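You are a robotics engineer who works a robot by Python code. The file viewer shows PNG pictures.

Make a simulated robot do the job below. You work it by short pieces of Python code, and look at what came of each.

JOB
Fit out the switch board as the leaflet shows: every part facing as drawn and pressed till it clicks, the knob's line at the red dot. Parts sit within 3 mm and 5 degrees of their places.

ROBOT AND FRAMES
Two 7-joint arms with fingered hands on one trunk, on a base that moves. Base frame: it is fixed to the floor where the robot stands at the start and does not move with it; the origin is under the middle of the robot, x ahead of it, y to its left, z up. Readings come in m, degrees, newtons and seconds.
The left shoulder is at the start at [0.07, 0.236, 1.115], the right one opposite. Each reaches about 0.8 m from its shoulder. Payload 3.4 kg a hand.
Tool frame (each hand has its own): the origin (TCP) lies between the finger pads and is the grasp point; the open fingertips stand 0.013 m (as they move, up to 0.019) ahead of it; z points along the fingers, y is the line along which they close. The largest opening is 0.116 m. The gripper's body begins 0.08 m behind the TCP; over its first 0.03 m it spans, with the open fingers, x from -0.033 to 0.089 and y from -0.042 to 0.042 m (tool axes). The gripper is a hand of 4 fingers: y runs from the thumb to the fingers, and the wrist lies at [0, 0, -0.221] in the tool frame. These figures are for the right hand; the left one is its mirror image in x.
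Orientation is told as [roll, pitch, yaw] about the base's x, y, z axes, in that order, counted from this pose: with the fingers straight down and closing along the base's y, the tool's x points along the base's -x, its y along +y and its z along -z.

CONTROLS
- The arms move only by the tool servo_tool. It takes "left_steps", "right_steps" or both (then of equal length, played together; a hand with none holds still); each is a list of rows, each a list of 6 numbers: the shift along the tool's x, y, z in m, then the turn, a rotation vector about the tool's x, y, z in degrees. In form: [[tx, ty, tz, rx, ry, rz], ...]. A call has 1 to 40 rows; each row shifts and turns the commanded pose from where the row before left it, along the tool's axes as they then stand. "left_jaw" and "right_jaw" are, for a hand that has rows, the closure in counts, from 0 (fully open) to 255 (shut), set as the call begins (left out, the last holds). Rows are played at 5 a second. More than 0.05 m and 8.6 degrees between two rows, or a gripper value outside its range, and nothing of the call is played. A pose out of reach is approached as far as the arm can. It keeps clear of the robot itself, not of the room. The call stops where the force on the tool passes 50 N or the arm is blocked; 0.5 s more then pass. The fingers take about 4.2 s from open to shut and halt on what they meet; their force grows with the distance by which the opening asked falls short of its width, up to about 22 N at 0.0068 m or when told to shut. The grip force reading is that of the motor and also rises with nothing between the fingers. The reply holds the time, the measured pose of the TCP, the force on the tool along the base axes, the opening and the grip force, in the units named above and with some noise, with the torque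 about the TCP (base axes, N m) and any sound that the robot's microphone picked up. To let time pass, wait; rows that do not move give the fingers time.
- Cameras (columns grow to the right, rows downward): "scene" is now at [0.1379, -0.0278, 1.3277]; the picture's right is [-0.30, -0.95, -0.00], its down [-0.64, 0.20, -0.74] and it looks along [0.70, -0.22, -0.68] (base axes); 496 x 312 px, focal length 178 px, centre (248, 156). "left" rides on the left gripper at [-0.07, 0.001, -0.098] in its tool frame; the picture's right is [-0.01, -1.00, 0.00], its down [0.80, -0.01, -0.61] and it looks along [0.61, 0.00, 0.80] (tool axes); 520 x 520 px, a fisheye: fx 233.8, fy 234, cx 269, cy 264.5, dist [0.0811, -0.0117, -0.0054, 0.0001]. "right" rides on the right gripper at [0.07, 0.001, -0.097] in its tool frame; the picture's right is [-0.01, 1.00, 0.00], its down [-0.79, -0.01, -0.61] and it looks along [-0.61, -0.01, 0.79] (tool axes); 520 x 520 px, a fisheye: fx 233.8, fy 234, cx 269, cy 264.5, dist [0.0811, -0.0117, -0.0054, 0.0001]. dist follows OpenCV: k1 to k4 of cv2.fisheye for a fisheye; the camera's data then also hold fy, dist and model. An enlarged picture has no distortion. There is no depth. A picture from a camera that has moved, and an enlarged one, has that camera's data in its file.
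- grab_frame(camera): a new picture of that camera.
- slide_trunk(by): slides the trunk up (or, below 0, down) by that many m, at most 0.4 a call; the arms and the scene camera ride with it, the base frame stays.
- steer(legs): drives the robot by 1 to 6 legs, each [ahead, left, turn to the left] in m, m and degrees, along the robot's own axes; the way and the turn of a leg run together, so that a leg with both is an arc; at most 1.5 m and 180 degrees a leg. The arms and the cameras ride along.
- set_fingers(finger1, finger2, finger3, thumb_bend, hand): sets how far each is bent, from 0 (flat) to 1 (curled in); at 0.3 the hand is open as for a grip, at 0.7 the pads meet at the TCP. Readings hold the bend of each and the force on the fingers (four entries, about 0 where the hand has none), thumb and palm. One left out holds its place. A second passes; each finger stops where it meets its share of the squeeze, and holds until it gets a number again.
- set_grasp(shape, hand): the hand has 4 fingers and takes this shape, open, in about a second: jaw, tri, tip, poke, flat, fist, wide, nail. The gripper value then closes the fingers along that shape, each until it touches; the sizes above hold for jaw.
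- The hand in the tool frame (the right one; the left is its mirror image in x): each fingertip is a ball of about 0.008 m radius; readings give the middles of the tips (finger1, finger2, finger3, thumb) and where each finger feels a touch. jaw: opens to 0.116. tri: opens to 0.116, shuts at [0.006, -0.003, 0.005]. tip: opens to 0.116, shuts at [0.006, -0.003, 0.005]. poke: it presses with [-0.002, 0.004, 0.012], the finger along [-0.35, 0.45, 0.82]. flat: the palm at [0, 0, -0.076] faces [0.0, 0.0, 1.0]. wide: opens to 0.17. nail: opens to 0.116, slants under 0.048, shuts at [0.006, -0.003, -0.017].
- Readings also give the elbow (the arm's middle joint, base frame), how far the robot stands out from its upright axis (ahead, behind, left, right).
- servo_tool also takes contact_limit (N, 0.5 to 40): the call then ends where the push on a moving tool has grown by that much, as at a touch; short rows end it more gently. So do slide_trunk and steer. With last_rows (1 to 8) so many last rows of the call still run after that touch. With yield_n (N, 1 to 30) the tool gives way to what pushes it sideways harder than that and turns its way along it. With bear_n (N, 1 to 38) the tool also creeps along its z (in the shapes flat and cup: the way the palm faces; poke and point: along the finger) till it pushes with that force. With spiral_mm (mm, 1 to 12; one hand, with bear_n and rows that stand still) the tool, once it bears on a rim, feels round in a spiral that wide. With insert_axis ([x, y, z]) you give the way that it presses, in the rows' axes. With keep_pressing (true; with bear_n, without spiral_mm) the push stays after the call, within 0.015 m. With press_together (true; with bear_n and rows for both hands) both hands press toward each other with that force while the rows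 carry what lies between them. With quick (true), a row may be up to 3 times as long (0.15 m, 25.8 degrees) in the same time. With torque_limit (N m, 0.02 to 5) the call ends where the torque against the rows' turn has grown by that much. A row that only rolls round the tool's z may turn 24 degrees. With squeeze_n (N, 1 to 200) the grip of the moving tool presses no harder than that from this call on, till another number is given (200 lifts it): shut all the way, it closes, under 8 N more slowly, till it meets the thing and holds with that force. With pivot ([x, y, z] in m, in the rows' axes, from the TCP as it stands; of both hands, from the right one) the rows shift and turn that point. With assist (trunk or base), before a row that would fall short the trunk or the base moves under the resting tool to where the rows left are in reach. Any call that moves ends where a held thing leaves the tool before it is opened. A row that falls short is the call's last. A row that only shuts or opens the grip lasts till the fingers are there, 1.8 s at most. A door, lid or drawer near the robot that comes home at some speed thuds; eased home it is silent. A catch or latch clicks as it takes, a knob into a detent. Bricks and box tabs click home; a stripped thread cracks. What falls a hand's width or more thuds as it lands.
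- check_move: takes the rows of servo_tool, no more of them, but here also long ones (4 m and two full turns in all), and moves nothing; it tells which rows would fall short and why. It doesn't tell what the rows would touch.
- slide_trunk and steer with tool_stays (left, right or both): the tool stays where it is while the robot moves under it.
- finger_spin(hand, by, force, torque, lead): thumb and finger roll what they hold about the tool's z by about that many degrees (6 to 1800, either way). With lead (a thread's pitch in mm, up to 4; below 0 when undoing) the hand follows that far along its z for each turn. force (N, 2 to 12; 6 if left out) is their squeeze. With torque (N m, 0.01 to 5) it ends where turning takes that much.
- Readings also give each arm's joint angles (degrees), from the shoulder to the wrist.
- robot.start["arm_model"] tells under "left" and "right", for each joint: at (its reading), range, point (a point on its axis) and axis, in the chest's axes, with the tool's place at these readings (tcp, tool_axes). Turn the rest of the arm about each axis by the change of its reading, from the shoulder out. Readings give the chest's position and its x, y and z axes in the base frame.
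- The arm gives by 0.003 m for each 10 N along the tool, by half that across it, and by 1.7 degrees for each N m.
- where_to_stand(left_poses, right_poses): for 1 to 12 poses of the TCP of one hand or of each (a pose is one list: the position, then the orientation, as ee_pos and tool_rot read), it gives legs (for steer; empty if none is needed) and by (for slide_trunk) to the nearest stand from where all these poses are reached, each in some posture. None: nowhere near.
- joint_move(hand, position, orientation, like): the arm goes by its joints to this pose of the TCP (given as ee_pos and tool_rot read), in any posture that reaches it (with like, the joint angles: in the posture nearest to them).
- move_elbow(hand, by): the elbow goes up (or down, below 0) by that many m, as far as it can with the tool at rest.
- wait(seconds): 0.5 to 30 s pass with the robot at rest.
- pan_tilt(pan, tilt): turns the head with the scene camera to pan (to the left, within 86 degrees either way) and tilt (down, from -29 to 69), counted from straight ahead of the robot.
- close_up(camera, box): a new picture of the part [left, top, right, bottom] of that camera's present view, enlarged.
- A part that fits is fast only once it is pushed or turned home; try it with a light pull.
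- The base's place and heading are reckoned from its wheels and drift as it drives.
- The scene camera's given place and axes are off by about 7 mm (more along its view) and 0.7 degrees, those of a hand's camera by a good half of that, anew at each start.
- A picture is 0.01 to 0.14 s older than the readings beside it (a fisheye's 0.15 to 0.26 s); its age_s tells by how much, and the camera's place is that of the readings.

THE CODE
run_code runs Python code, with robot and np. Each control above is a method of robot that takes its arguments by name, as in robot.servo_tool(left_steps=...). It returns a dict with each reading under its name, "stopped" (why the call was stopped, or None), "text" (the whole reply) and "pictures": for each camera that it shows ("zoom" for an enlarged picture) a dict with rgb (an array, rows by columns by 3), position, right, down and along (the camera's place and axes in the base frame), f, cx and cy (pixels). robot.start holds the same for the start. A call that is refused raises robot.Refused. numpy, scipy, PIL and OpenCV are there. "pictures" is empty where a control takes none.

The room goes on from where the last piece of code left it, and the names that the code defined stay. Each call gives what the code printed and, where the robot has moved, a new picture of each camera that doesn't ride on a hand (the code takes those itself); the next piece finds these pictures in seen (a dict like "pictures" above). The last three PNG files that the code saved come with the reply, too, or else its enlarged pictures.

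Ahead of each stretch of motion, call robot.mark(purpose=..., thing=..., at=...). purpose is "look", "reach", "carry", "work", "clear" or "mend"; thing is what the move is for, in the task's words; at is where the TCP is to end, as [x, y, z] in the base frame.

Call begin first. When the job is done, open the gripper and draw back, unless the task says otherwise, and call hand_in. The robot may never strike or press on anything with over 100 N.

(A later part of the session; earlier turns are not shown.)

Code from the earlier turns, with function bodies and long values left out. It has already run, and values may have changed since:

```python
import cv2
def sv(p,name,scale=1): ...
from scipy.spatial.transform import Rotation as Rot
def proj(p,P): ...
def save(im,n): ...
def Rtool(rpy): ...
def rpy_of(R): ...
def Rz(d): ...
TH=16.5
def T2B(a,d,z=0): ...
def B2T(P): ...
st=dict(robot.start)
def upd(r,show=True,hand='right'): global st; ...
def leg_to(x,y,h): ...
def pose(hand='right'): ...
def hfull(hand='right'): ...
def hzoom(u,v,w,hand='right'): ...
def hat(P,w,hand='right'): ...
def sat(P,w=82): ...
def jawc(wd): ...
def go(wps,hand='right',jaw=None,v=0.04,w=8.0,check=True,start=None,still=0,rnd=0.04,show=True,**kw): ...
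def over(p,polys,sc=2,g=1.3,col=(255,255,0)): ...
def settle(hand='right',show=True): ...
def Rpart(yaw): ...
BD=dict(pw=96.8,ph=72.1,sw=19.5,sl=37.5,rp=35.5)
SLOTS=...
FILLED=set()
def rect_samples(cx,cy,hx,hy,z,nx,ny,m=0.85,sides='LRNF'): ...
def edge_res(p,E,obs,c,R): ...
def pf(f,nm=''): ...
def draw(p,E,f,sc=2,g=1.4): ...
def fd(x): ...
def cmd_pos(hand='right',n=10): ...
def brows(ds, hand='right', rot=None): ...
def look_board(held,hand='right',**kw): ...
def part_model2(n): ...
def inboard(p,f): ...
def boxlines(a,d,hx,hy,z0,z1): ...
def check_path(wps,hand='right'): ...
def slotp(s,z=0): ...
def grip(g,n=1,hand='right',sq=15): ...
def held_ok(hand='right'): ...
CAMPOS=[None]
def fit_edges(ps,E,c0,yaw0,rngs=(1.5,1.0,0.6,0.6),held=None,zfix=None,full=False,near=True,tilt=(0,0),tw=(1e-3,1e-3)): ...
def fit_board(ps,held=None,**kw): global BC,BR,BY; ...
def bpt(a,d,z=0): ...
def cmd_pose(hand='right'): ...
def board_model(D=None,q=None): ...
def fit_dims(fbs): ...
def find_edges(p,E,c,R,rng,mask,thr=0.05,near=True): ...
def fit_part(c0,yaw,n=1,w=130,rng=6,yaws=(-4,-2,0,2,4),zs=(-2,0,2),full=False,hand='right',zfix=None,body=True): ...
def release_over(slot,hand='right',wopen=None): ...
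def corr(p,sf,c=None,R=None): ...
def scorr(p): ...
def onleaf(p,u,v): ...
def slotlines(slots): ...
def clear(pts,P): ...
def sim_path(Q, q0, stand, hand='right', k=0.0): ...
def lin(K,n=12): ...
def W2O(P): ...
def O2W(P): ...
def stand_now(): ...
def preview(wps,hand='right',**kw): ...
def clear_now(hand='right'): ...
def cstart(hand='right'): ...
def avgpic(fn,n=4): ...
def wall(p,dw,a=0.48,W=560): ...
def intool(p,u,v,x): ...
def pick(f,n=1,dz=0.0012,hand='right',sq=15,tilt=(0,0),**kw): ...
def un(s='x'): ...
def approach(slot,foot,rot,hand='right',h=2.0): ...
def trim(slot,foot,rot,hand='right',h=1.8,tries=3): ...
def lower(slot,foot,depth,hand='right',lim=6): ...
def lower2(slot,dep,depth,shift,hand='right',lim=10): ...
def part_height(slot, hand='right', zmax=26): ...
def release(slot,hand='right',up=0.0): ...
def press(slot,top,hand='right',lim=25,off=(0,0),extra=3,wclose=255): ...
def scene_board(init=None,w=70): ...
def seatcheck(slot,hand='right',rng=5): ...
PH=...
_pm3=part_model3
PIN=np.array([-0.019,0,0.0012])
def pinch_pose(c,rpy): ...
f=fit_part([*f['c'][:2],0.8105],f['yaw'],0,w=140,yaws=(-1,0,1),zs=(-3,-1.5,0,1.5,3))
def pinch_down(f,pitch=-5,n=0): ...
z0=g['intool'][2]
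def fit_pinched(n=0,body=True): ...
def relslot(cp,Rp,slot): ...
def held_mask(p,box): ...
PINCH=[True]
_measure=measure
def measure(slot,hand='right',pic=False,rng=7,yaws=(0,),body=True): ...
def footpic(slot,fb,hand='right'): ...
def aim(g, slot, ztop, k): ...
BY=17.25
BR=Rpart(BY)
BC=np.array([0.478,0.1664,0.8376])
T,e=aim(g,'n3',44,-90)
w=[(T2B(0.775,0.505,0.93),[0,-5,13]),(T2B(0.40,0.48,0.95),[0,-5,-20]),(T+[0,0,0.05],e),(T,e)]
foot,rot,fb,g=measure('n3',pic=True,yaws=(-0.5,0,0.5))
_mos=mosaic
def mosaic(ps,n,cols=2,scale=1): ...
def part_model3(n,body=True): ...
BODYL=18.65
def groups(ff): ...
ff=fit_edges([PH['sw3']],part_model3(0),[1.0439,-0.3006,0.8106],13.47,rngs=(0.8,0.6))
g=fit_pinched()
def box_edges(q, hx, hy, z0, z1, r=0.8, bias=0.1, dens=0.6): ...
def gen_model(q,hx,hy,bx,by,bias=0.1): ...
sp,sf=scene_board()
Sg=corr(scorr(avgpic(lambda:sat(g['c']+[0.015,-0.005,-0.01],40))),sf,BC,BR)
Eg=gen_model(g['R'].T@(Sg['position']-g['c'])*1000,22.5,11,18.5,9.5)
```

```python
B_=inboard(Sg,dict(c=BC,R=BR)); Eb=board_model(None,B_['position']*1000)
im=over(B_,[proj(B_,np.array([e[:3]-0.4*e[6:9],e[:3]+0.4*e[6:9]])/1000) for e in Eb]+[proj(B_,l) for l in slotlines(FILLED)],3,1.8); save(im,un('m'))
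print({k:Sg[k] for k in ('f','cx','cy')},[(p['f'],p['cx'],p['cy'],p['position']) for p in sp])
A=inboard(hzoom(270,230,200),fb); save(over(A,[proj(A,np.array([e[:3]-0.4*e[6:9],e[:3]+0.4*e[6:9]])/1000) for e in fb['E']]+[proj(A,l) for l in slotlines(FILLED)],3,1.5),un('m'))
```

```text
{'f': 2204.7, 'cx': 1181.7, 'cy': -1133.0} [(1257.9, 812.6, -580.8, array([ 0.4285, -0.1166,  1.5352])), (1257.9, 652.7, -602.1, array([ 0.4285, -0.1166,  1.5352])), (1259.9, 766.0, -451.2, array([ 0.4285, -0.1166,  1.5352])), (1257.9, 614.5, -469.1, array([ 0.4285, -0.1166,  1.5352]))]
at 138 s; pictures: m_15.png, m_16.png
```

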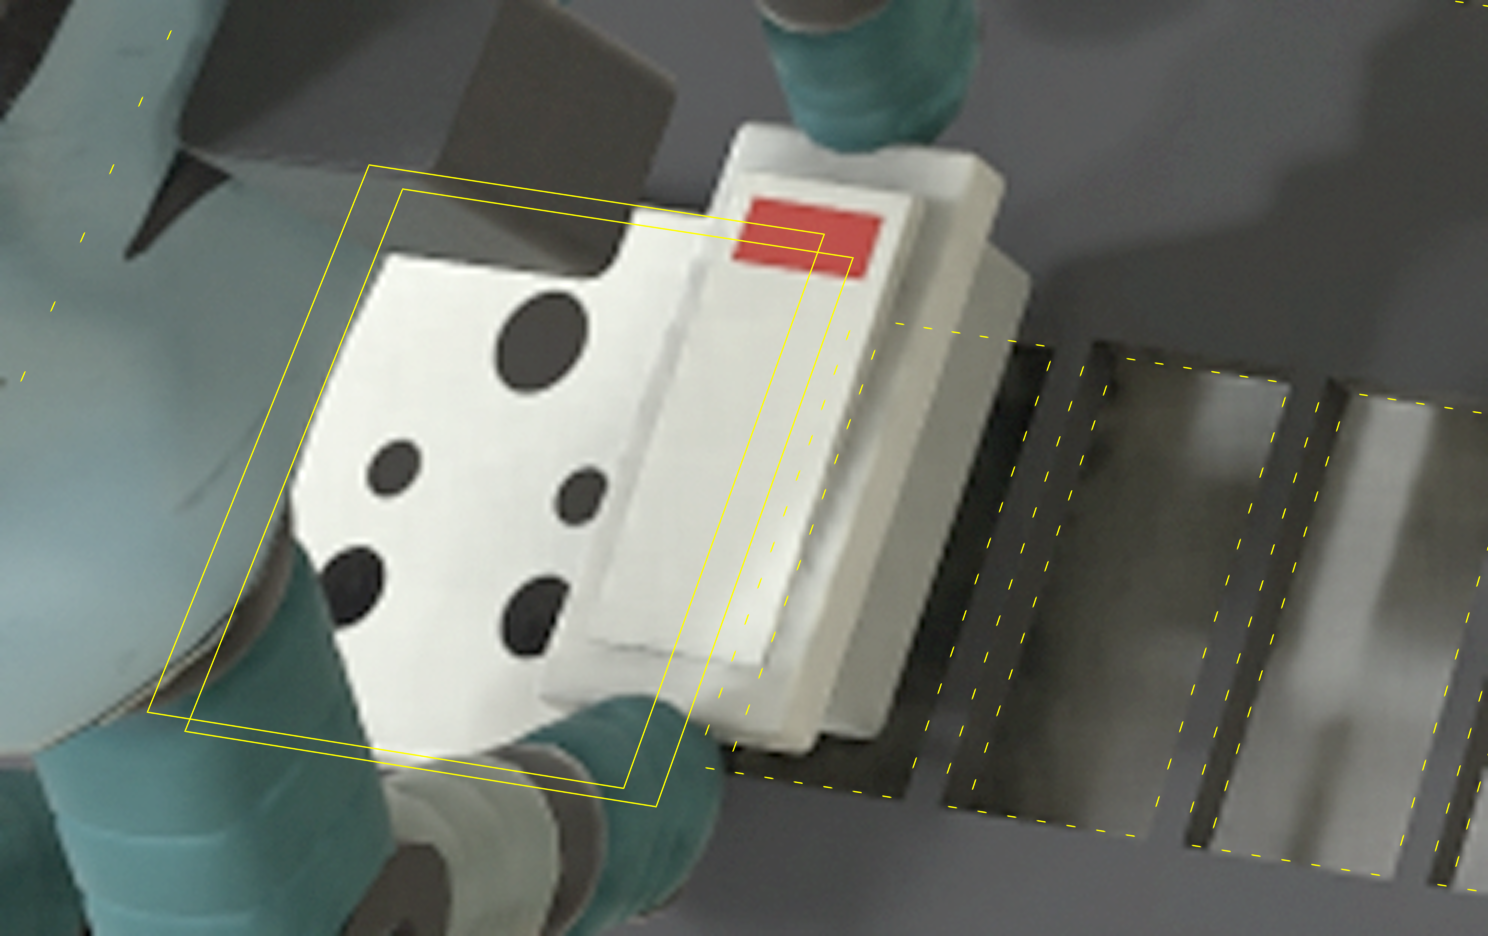

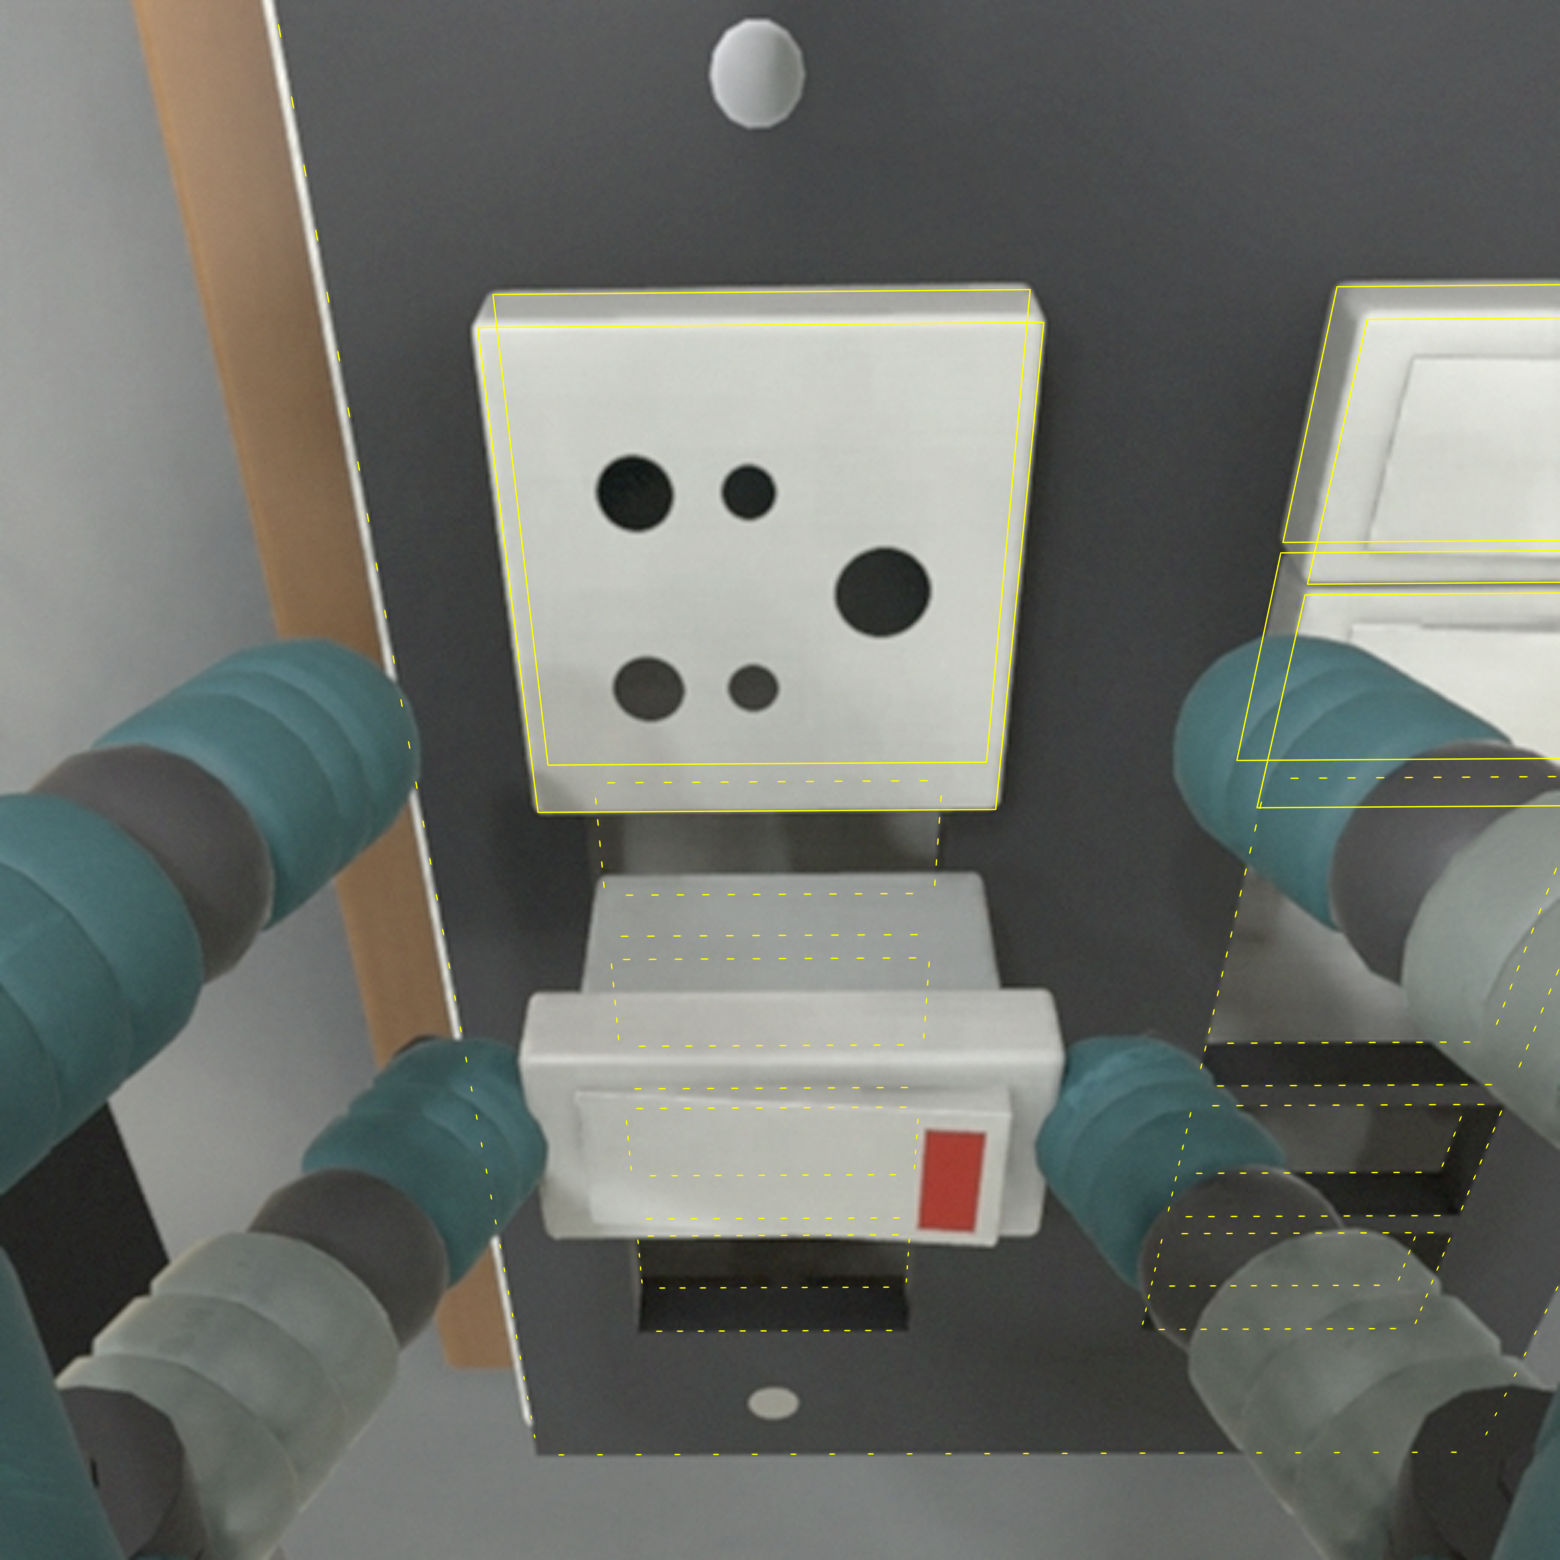

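```python
PT=22.8; k_=PT/23
for k in BD: BD[k]*=k_
BD['rp']=35.0; BD['T']=7.95
SLOTS={k:(a*k_,row,n) for k,(a,row,n) in SLOTS.items()}; print(BD)
def board_model(D=None,q=None):
    D=D or BD
    if q is None: q=Rpart(BY).T@(CAMPOS[0]-BC)*1000
    sides='L'*int(q[0]>-BD['pw'])+'R'*int(q[0]<BD['pw'])+'N'*int(q[1]>-BD['ph'])+'F'*int(q[1]<BD['ph'])
    E=list(rect_samples(0,0,D['pw'],D['ph'],0,40,24,0.95,sides))
    for k,(a,row,n) in SLOTS.items():
        if k in FILLED:
            hx=(PT*n-0.6)/2; o=np.array([a,row*35.,0])
            for e in box_edges(q-o,hx,22.5,0,9,dens=0.25):
                if e[2]>6 and e[8]==0 and (abs(e[4])>0.1 or not any(SLOTS[j][1]==row and abs(SLOTS[j][0]-a-np.sign(e[3])*(n+SLOTS[j][2])*PT/2)<1 for j in FILLED)):
                    e=e.copy(); e[:3]+=o; nn=np.array([np.sign(e[3])*(abs(e[3])>0.1),np.sign(e[4])*(abs(e[4])>0.1),0]); v=(q-e[:3]); e[:3]+=v*(8.5-e[2])/v[2]; e[2]=8.5; e[3:6]=nn; E.append(e)
            continue
        for e,e0 in zip(*[rect_samples(a,row*d['rp'],(d['sw']+PT*(n-1))/2,d['sl']/2,0,7*n,12) for d in (D,BD)]):
            sep=((e0[:3]-q)@e0[3:6])*8/(q[2]+8)
            if sep<=0 or sep>1.5: E.append(e)
            if sep>0:
                b=e.copy(); b[2]=-D['T']; t=e0[:2]+(q[:2]-e0[:2])*8/(q[2]+8)
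                if abs(t[0]-a)<(BD['sw']+PT*(n-1))/2 and abs(t[1]-row*BD['rp'])<BD['sl']/2-0.5: E.append(b)
    return np.array(E)
def _pm3(n,body=True):
    hx=(PT*n-0.6)/2; E=[rect_samples(0,0,hx+0.1,22.5,-0.75,8*n,20,0.9,'LR'),rect_samples(0,0,hx,22.42,-0.34,24,0,0.8,'F'),rect_samples(0,0,hx,22.5,-8.3,16,0,0.75,'N')]
    if body:
        E.append(rect_samples(0,0,hx-1.6,18.35,-28.4,10,0,0.75,'N'))
        E.append([[sg*(hx-1.55),-17.8,z,sg,0,0,0,0,1] for sg in(-1,1) for z in np.linspace(-27,-22,5)])
    return np.vstack(E)
def part_model3(n,body=True):
    if n: return _pm3(n,body)
    E=[rect_samples(0,0,22.6,11,-0.75,0,12,0.8,'LR'),[[sg*22.6,-10.3,z,sg,0,0,0,0,1] for sg in(-1,1) for z in np.linspace(-6.5,-1.5,10)],rect_samples(0,0,22.5,11.1,-0.3,20,0,0.9,'F'),rect_samples(0,0,22.5,11.2,-8.3,20,0,0.9,'N')]
    if body:
        E.append(rect_samples(0,0,18.5,9.4,-28.4,20,0,0.85,'N')); E.append([[sg*18.53,-8.8,z,sg,0,0,0,0,1] for sg in(-1,1) for z in np.linspace(-27,-14,12)])
    return np.vstack(E)
def slotlines(slots): return [l for s_ in slots for l in boxlines(SLOTS[s_][0],SLOTS[s_][1]*BD['rp'],(PT*SLOTS[s_][2]-0.6)/2,22.5,0,9)]
def scene_part(g,n=0):
    sp,sf=scene_board(); Sg=corr(scorr(avgpic(lambda:sat(g['c']+[0.015,-0.005,-0.01],50),2)),sf,BC,BR)
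    dims={0:(22.5,11.1,18.5,9.5),1:(11.1,22.5,9.5,18.5),2:(22.5,22.5,20.9,18.5)}[n]
    save(draw(Sg,gen_model(g['R'].T@(Sg['position']-g['c'])*1000,*dims),g,3,1.3),un('m'))
BC=BC+[0,0,0.0013]
foot,rot,fb,g=measure('n3'); groups(g); scene_part(g)
```

```text
{'pw': 96.00782608695653, 'ph': 71.07652173913044, 'sw': 19.568347826086956, 'sl': 37.719130434782606, 'rp': 35.0, 'T': 7.95}
board c [0.4773 0.168  0.8388] yaw 17.39 tilt [ 0.26 -0.08] n 309 inl 261 med 0.062
part c [0.4425 0.1684 0.8821] yaw -72.38 tilt [-0.24  0.28] n 99 inl 93 med 0.054
   in tool [-18.7   -0.22   3.76]
   part top [ 0.76  2.18 43.45] foot [ 0.6   2.18 14.45] rot [0.01 0.32 0.23]
   groups [-0.07, -0.09, -0.06, -0.06, 0.01, 0.01, 0.06, -0.01, -0.0]
scene c [0.4786 0.1646 0.8405] yaw 17.22 tilt [-0.01  0.71] n 1132 inl 941 med 0.115
at 138 s; pictures: m_17.png
```

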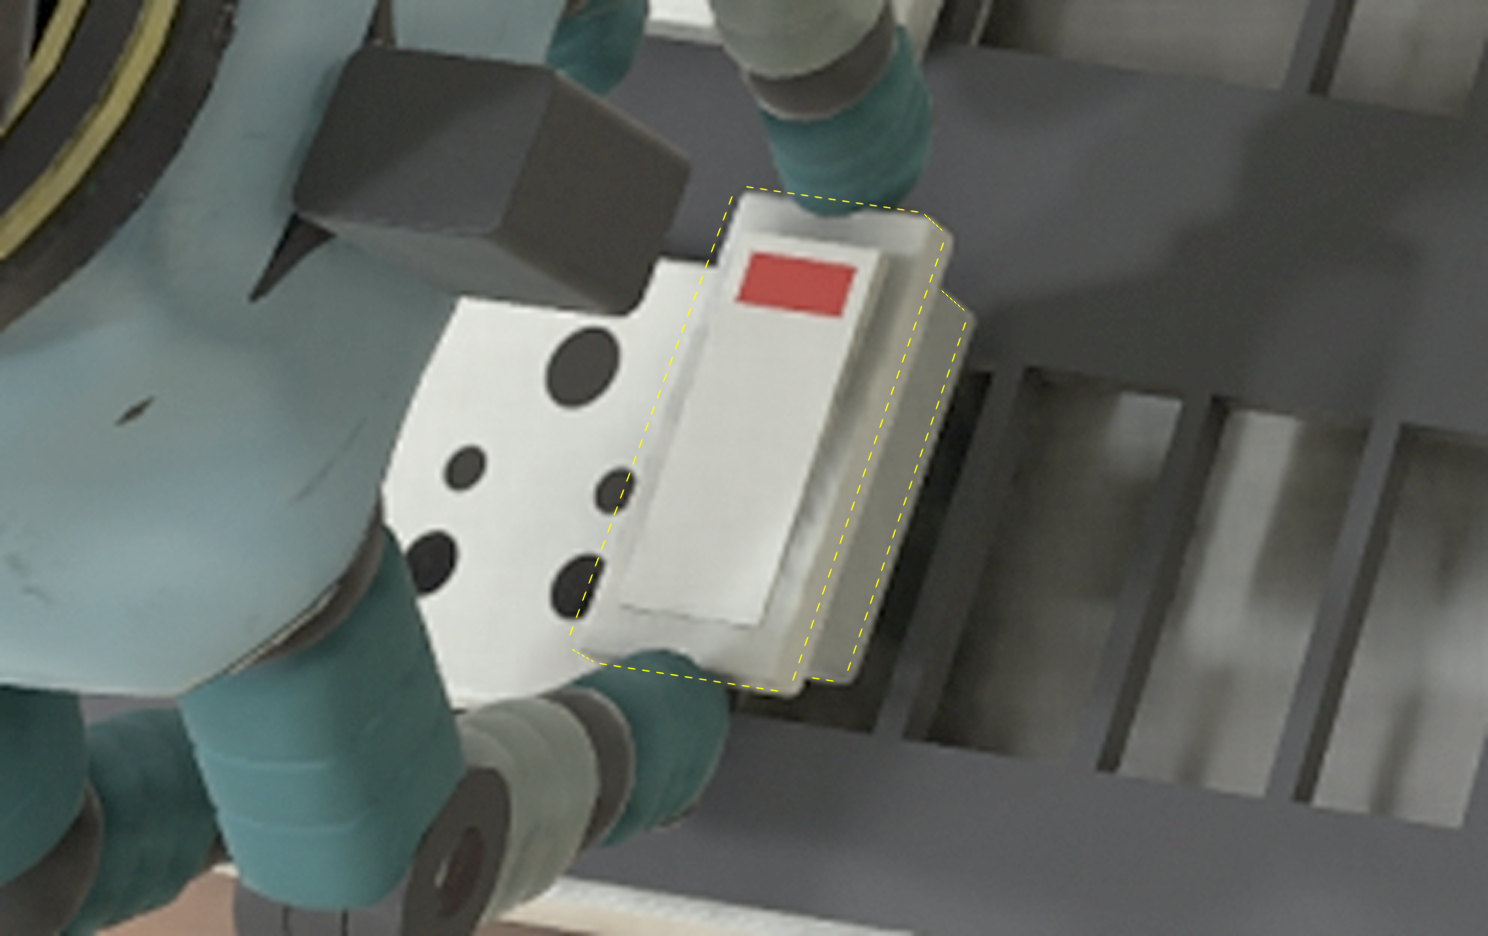

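```python
def part_model3(n,body=True):
    if n: return _pm3(n,body)
    E=[rect_samples(0,0,22.55,11,-0.75,0,12,0.8,'LR'),[[sg*22.55,-10.3,z,sg,0,0,0,0,1] for sg in(-1,1) for z in np.linspace(-6.5,-1.5,10)],rect_samples(0,0,22.5,11.12,-0.3,20,0,0.9,'F'),rect_samples(0,0,22.5,11.22,-8.3,20,0,0.9,'N')]
    if body:
        E.append(rect_samples(0,0,18.5,9.45,-28.5,20,0,0.85,'N')); E.append([[sg*18.53,-8.8,z,sg,0,0,0,0,1] for sg in(-1,1) for z in np.linspace(-27,-14,12)])
    E=np.vstack(E); E[:,:3]*=1.003; return E
foot,rot,fb,g=measure('n3')
foot,rot,fb,g=approach('n3',foot,rot)
foot,rot,ok=trim('n3',foot,rot)
foot,rot,fb,g=measure('n3',pic=True); scene_part(g)
```

```text
board c [0.4773 0.168  0.8388] yaw 17.39 tilt [ 0.27 -0.08] n 310 inl 264 med 0.064
part c [0.4426 0.1681 0.8818] yaw -72.42 tilt [-0.09  0.32] n 99 inl 94 med 0.033
   in tool [-18.98  -0.23   4.07]
   part top [ 1.07  2.18 43.16] foot [ 0.98  2.2  14.16] rot [0.05 0.18 0.19]
   settled t 139.6 [0.4368, 0.1869, 0.871] [0.4, -4.4, -72.7] moved [ 0.   0.  -0.1] F [0.24, 0.03, -0.44] w 0.0554 {}
board c [0.4787 0.1676 0.839 ] yaw 17.40 tilt [ 0.22 -0.08] n 291 inl 249 med 0.073
part c [0.4423 0.1685 0.8684] yaw -72.57 tilt [-0.1   0.26] n 74 inl 69 med 0.028
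   in tool [-18.95  -0.24   4.05]
   part top [-0.35  0.66 29.54] foot [-0.45  0.67  0.54] rot [0.03 0.18 0.03]
   settled t 140.3 [0.4368, 0.1869, 0.871] [0.4, -4.4, -72.7] moved [0.  0.1 0.1] F [0.02, 0.06, -0.02] w 0.0554 {}
board c [0.4786 0.1676 0.839 ] yaw 17.40 tilt [ 0.22 -0.08] n 288 inl 250 med 0.063
part c [0.4423 0.1685 0.8684] yaw -72.57 tilt [-0.1   0.27] n 74 inl 69 med 0.029
   in tool [-18.96  -0.24   4.06]
   part top [-0.3   0.75 29.53] foot [-0.39  0.78  0.54] rot [0.05 0.18 0.03]
   settled t 141.2 [0.435, 0.1866, 0.872] [0.4, -4.4, -72.7] moved [-0.1 -0.3 -0.1] F [-0.09, 0.19, 0.07] w 0.0554 {}
board c [0.4773 0.1681 0.8397] yaw 17.38 tilt [ 0.25 -0.09] n 290 inl 246 med 0.068
part c [0.4405 0.1682 0.8694] yaw -72.54 tilt [-0.07  0.28] n 77 inl 72 med 0.023
   in tool [-18.96  -0.25   4.05]
   part top [ 0.37  0.01 29.9 ] foot [0.29 0.03 0.9 ] rot [0.04 0.17 0.08]
board c [0.4773 0.1681 0.8397] yaw 17.37 tilt [ 0.25 -0.1 ] n 292 inl 248 med 0.069
part c [0.4405 0.1682 0.8694] yaw -72.55 tilt [-0.07  0.28] n 77 inl 72 med 0.026
   in tool [-18.96  -0.25   4.05]
   part top [ 0.38  0.01 29.91] foot [0.29 0.03 0.91] rot [0.03 0.17 0.08]
scene c [0.4786 0.1646 0.8404] yaw 17.20 tilt [0.1  0.67] n 1063 inl 879 med 0.123
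at 141 s; pictures: scene, m_18.png, m_19.png
```

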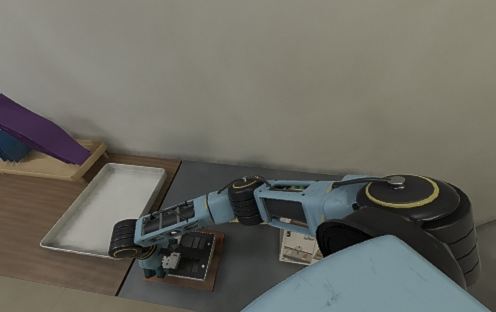

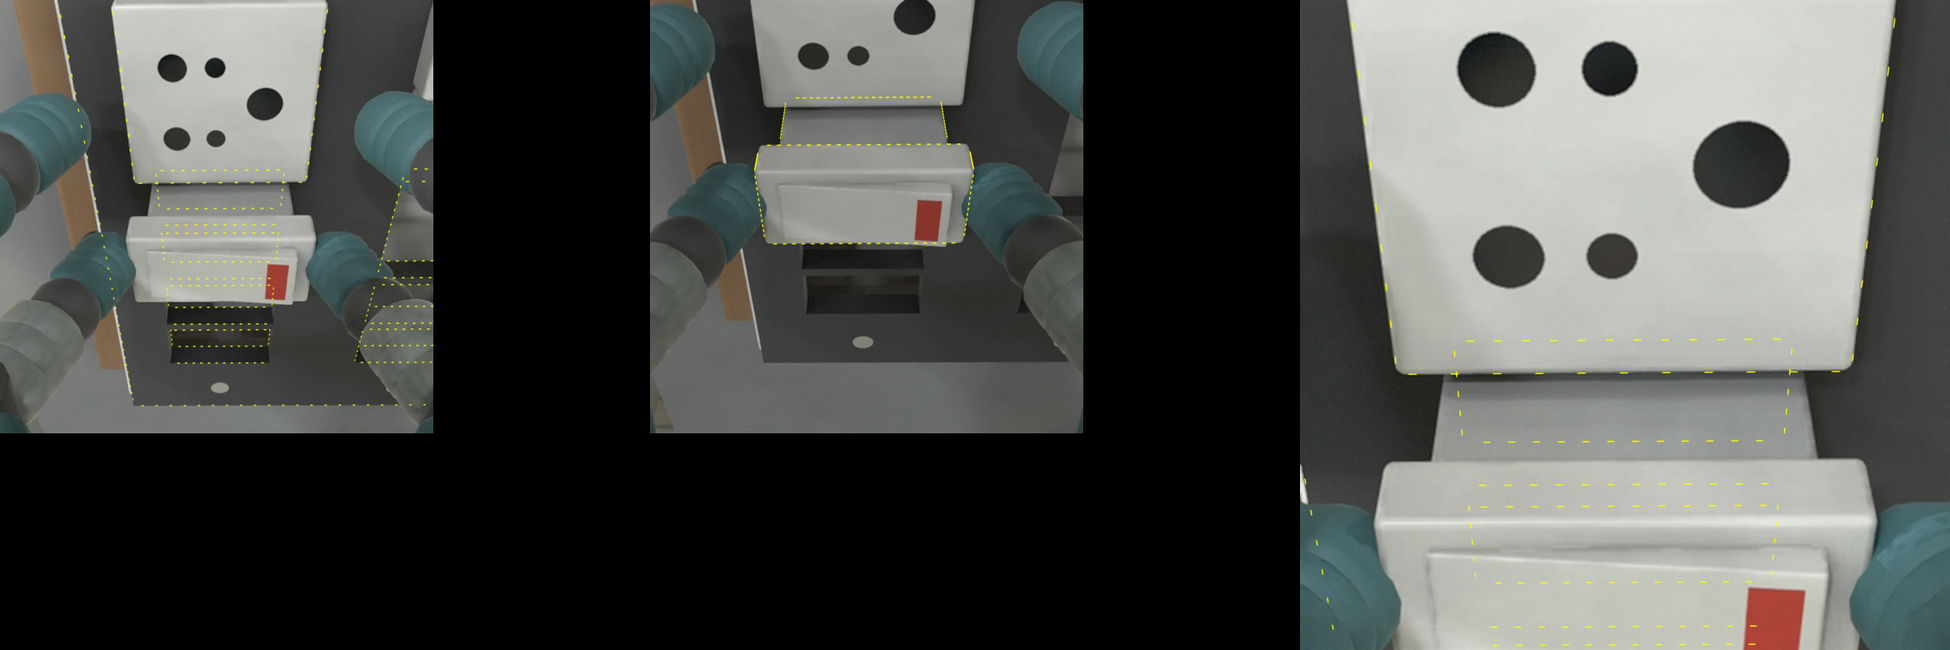

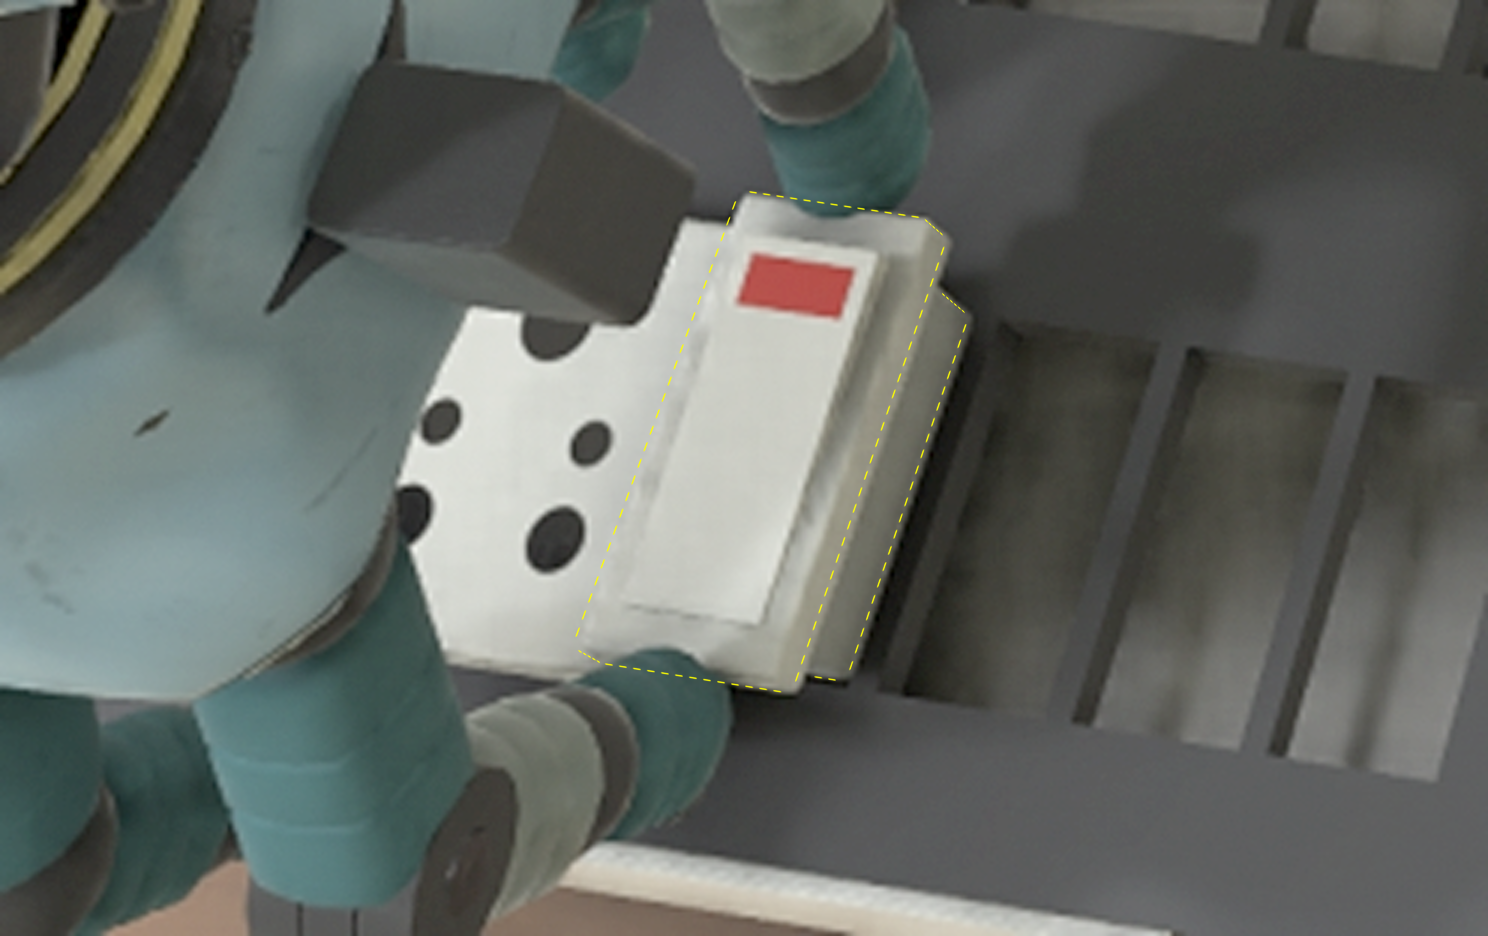

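```python
dep=lower('n3',np.array([0.55,0,0.9]),13,lim=5); print(BR.T@st['right_mean force'],st['right_finger forces'])
g=fit_pinched(body=False); relslot(g['c'],g['R'],'n3')
```

```text
t 143.5 stopped stopped in row 8 (right hand): the force on the tool changed by as much as was asked; the commanded pose now lies on the row's line, as far along as the tool got | {'right_touch': [None, [-0.0191, 0.0222, 0.0075], [-0.0185, -0.0228, 0.0069], None], "right joints allow a turn about the tool's z of": [60.0, -290.0], 'stopped in row 8 (right hand)': "the force on the tool changed by as much as was asked; the commanded pose now lies on the row's line, as far along as the tool got"}
   ee_pos=[0.4346, 0.1859, 0.862] tool_rot=[0.4, -4.4, -72.7] contact_force=[-0.4, 0.5, -1.7] width=0.0554 grasp_force=4.9 finger forces=[0.0, 4.1, 4.3, 0.0, 0.0, 0.0] joint angles=[48.3, -8.2, -82.6, 60.0, 48.9, -84.6, 113.5] elbow=[0.6104, -0.0394, 1.1539] base [0.3332, -0.1967, 61.9] chest [0.3311, -0.1934, 1.328]
   settled t 144.0 [0.4346, 0.1859, 0.8621] [0.3, -4.3, -72.8] moved [0.  0.  0.1] F [-0.07, -0.13, -1.58] w 0.0554 {}
board c [0.4767 0.1669 0.8387] yaw 17.30 tilt [ 0.16 -0.04] n 276 inl 229 med 0.069
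   depth 8.14
[ 0.1022 -0.11   -1.5798] [0.1, 4.0, 4.2, 0.0, 0.0, 0.0]
part c [0.4399 0.1673 0.8591] yaw -72.29 tilt [-0.15  0.62] n 55 inl 49 med 0.051
   in tool [-19.03  -0.44   4.45]
   part top [ 0.07  0.04 20.46] foot [-0.02  0.27 -8.54] rot [0.46 0.19 0.4 ]
at 144 s; pictures: scene, l_20.png
```

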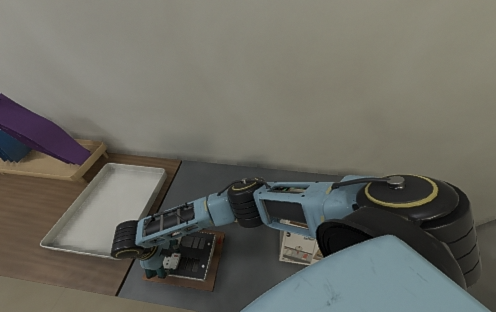

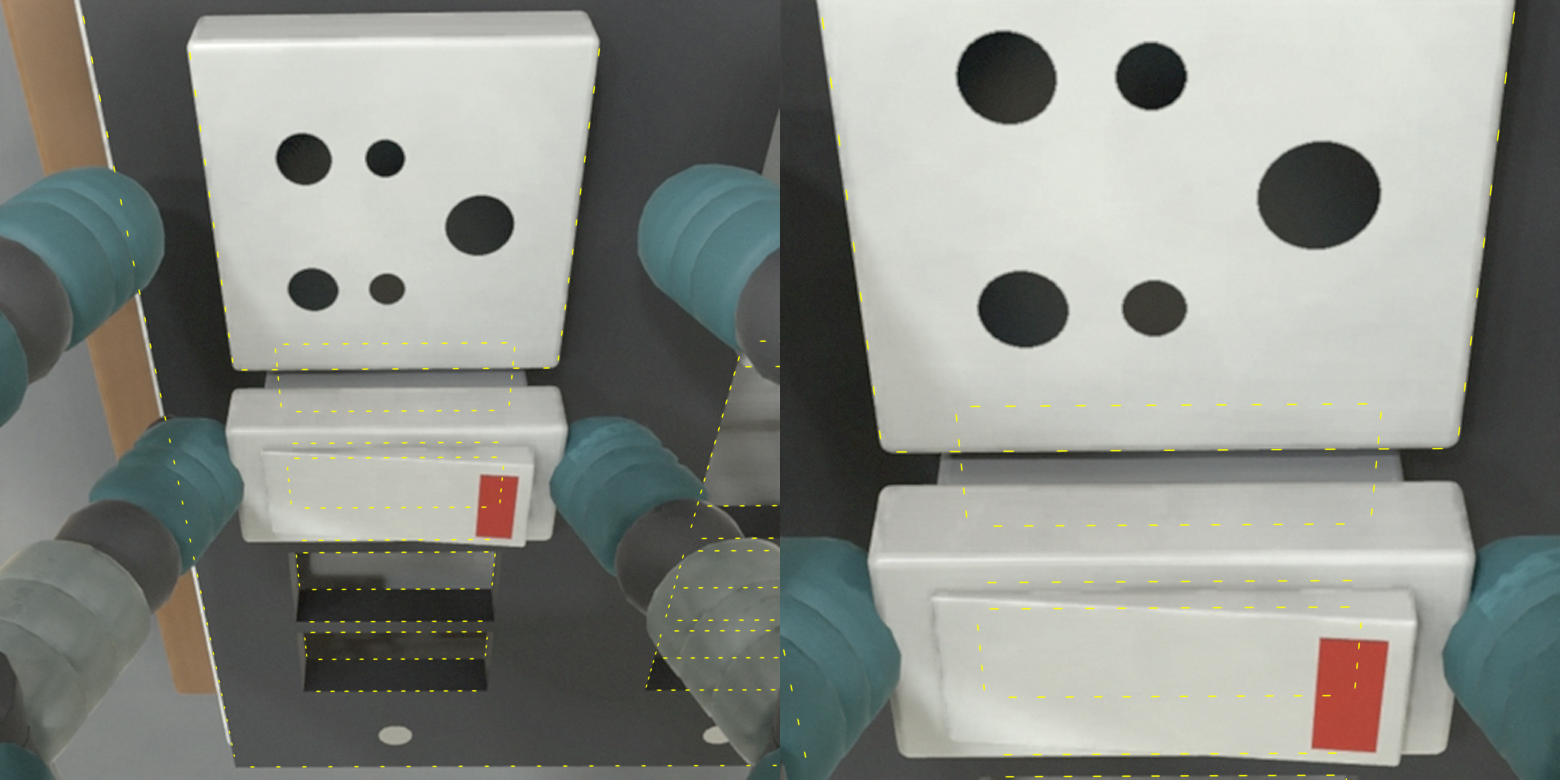

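```python
def press_pinched(slot,top,extra=3,lim=25,pitch=5):
    upd(robot.servo_tool(right_steps=[[0]*6],right_jaw=jawc(0.055),squeeze_n=15))
    P,R=pose(); rp=[0,pitch,st['right_tool_rot'][2]]; T=slotp(slot,top+extra+2.5)+BR@[0,-0.001,0]-Rtool(rp)@[-0.019,0.001,0.013]
    go([(P+[0,0,0.012],st['right_tool_rot']),(T,rp)],v=0.012,w=5,rnd=0.004,show=False)
    upd(robot.servo_tool(right_steps=[[0]*6],right_jaw=255),False)
    look_board(None); P,R=pose(); q=BR.T@(P+R@[-0.019,np.mean(np.array(st['right_fingertips'])[1:3,1]),0.013]-slotp(slot))*1000; print('   tips at',q)
    L=q[2]-9+10; n=int(np.ceil(L/2.2))
    r=upd(robot.servo_tool(right_steps=brows([(-q[0],-1-q[1],-L/n)]+[(0,0,-L/n)]*(n-1)),contact_limit=lim)); settle(); PINCH[0]=False; return r
robot.mark(purpose='work',thing='switch',at=list(slotp('n3',25)+BR@[-0.019,0,0]))
r=press_pinched('n3',20.5)
FILLED.add('n3'); seatcheck('n3')
```

```text
t 144.8 stopped None | {'left_mean force': [-0.17, -0.01, -0.03], 'right_mean force': [-0.16, -0.23, -0.81], "right joints allow a turn about the tool's z of": [60.0, -290.0]}
   ee_pos=[0.4367, 0.1868, 0.8639] tool_rot=[0.4, -4.4, -72.8] contact_force=[0.1, -0.5, -0.2] width=0.0545 grasp_force=0.0 finger forces=[0.0, 0.1, 0.1, 0.0, 0.1, 0.0] joint angles=[48.3, -8.2, -82.6, 60.1, 49.0, -84.6, 113.5] elbow=[0.6085, -0.0368, 1.1532] base [0.3332, -0.1967, 61.9] chest [0.3311, -0.1936, 1.3281]
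board c [0.4793 0.1676 0.8384] yaw 17.19 tilt [ 0.27 -0.08] n 222 inl 184 med 0.066
   tips at [-0.3213  2.6354 24.1551]
t 152.0 stopped stopped in row 12 (right hand): the force on the tool changed by as much as was asked; the commanded pose now lies on the row's line, as far along as the tool got | {'right_touch': [None, [-0.0183, 0.0231, 0.0128], None, None], "right joints allow a turn about the tool's z of": [60.0, -300.0], 'heard': 'snap', 'stopped in row 12 (right hand)': "the force on the tool changed by as much as was asked; the commanded pose now lies on the row's line, as far along as the tool got"}
   ee_pos=[0.4307, 0.1839, 0.8651] tool_rot=[0.9, 4.8, -72.4] contact_force=[3.1, 2.2, 3.4] width=0.0037 grasp_force=2.4 finger forces=[0.1, 11.5, 0.1, 0.0, 0.2, 0.0] joint angles=[45.5, -1.1, -83.7, 73.9, 42.0, -80.1, 119.5] elbow=[0.6326, -0.0564, 1.1399] base [0.3332, -0.1967, 61.9] chest [0.3316, -0.195, 1.3276]
   settled t 152.5 [0.4295, 0.1832, 0.8652] [0.7, 4.8, -72.5] moved [-1.2 -0.7  0.1] F [3.77, 3.04, 3.91] w 0.0033 {}
board c [0.4779 0.1669 0.8393] yaw 17.35 tilt [ 0.13 -0.11] n 227 inl 190 med 0.063
scene c [0.4785 0.1645 0.8412] yaw 17.16 tilt [0.11 0.64] n 1008 inl 756 med 0.146
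at 152 s; pictures: scene, s_21.png
```

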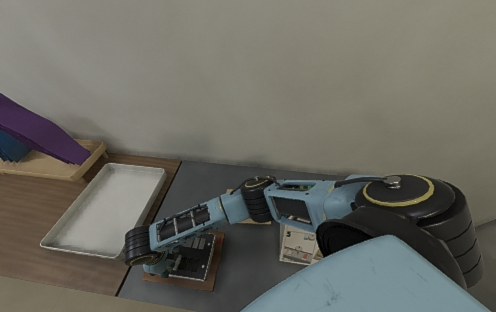

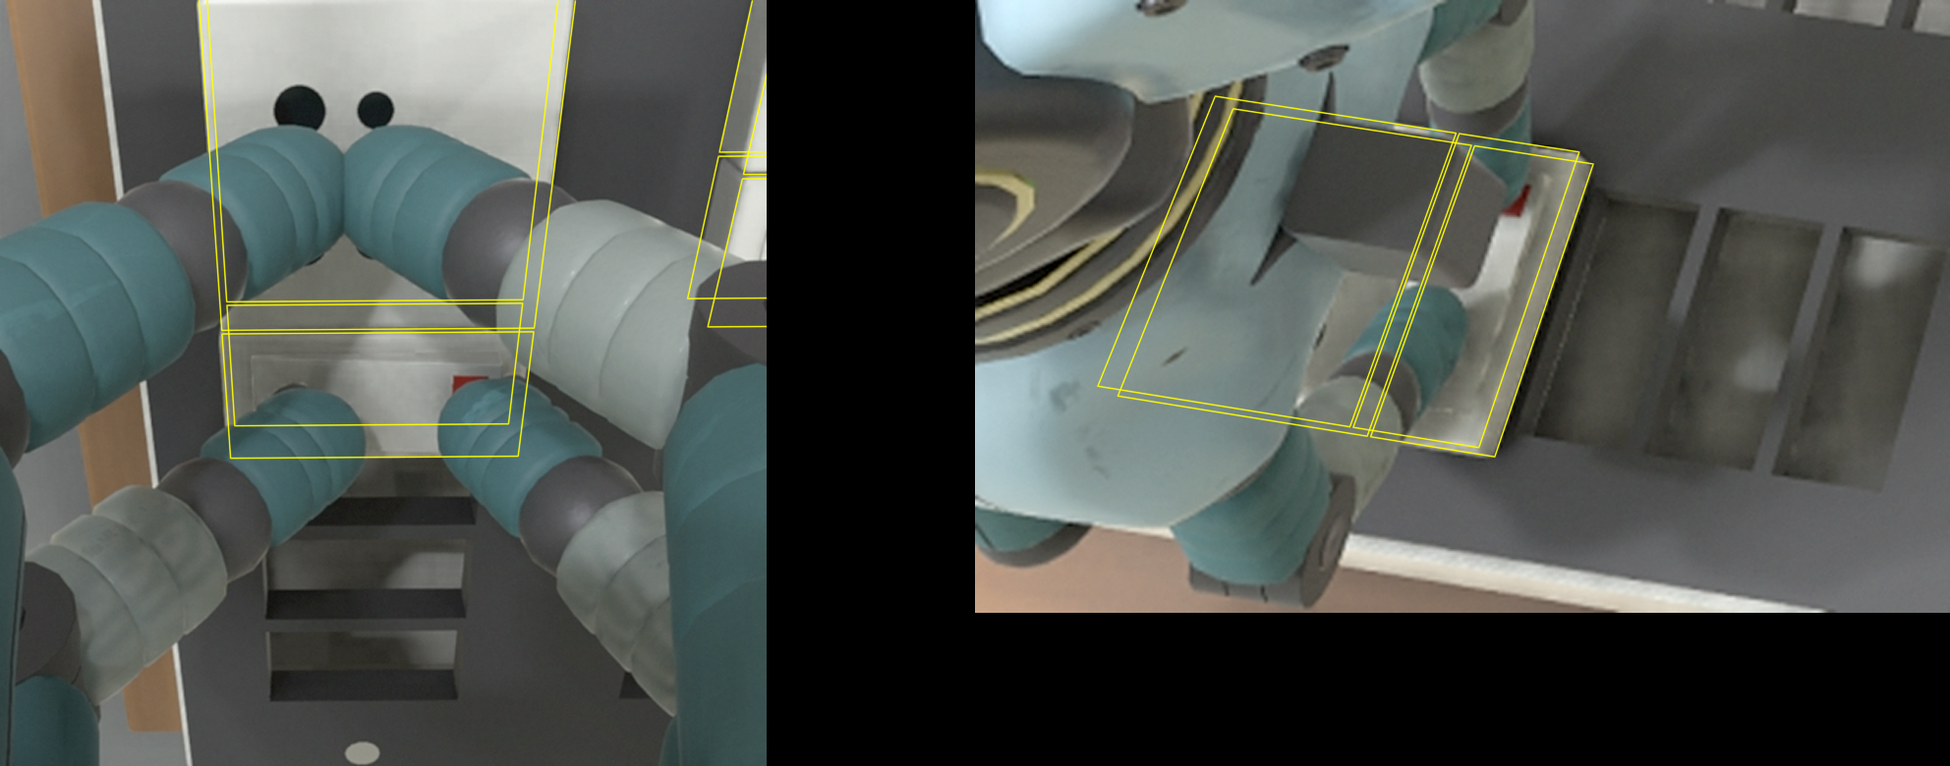

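```python
robot.mark(purpose='reach',thing='switch',at=list(T2B(1.075,0.504,0.811)))
P,_=pose()
w=[(P+[0,0,0.06],[0,3,-72]),(T2B(0.42,0.47,0.95),[0,-5,-20]),(T2B(0.845,0.485,0.925),[0,-5,11])]; preview(w,rnd=0.1)
r=go(w,start=cstart(),jaw=jawc(0.060),rnd=0.1); clear_now()
def drive_a(a,d=None,h=None):
    c=B2T(np.array(st['robot x, y, heading'][:2])); T=T2B(a,c[1] if d is None else d)
    r=upd(robot.steer(legs=[leg_to(T[0],T[1],st['robot x, y, heading'][2] if h is None else TH+h)])); print('   base',B2T(np.array(st['robot x, y, heading'][:2]))); return r
sp,sf=scene_board(); B=inboard(scorr(sat(bpt(-25,0,5)+[0.015,-0.005,0],62)),sf); save(over(B,[proj(B,l) for l in slotlines(FILLED)],3),un('s'))
drive_a(0.715); settle(); clear_now()
H4=hfull(); sv(H4,un('f'),2)
```

```text
preview q [  49.  111. -106.   84.  118.  -35.  -81.] elbow [0.828 0.26  1.37 ] min clear [0.059 0.049 0.059 0.076] err 0.0 rows 26
t 158.9 stopped None | {"right joints allow a turn about the tool's z of": [280.0, -90.0]}
   ee_pos=[0.9977, -0.3752, 0.9249] tool_rot=[-0.2, -5.0, 11.1] contact_force=[-0.3, -0.4, 0.6] width=0.061 grasp_force=0.0 finger forces=[0.0, 0.0, 0.1, 0.0, 0.0, 0.1] joint angles=[48.5, 111.2, -105.2, 85.3, 116.8, -34.7, -79.6] elbow=[0.7799, -0.4264, 1.3724] base [0.3332, -0.1967, 61.9] chest [0.3318, -0.1972, 1.3274]
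   rows 26 err mm [ 0.7  0.3 -0.1]
   elbow [0.8314 0.2588 1.3707] clear [0.266 0.258 0.125 0.084] tcp [0.8449 0.4857 0.9249]
scene c [0.4785 0.1645 0.8408] yaw 17.26 tilt [-0.23  0.76] n 1256 inl 986 med 0.132
t 161.1 stopped None | {}
   ee_pos=[1.0629, -0.5979, 0.9234] tool_rot=[-0.1, -5.0, 11.0] contact_force=[-0.4, -0.5, 0.6] width=0.061 grasp_force=0.1 finger forces=[0.0, 0.0, 0.0, 0.0, 0.0, 0.1] joint angles=[48.5, 111.2, -105.2, 85.4, 116.7, -34.6, -79.6] elbow=[0.847, -0.6462, 1.3668] base [0.3942, -0.4205, 61.8] chest [0.3976, -0.4192, 1.3279]
   base [ 0.717  -0.1058  0.    ]
   settled t 161.7 [1.0628, -0.5962, 0.9243] [-0.2, -5.0, 11.0] moved [-0.1  1.7  0.9] F [0.11, -0.04, -0.17] w 0.061 {}
   elbow [1.0612 0.2588 1.3702] clear [0.268 0.275 0.161 0.131] tcp [1.0753 0.4854 0.9243]
at 162 s; pictures: scene, s_22.png, f_23.png
```

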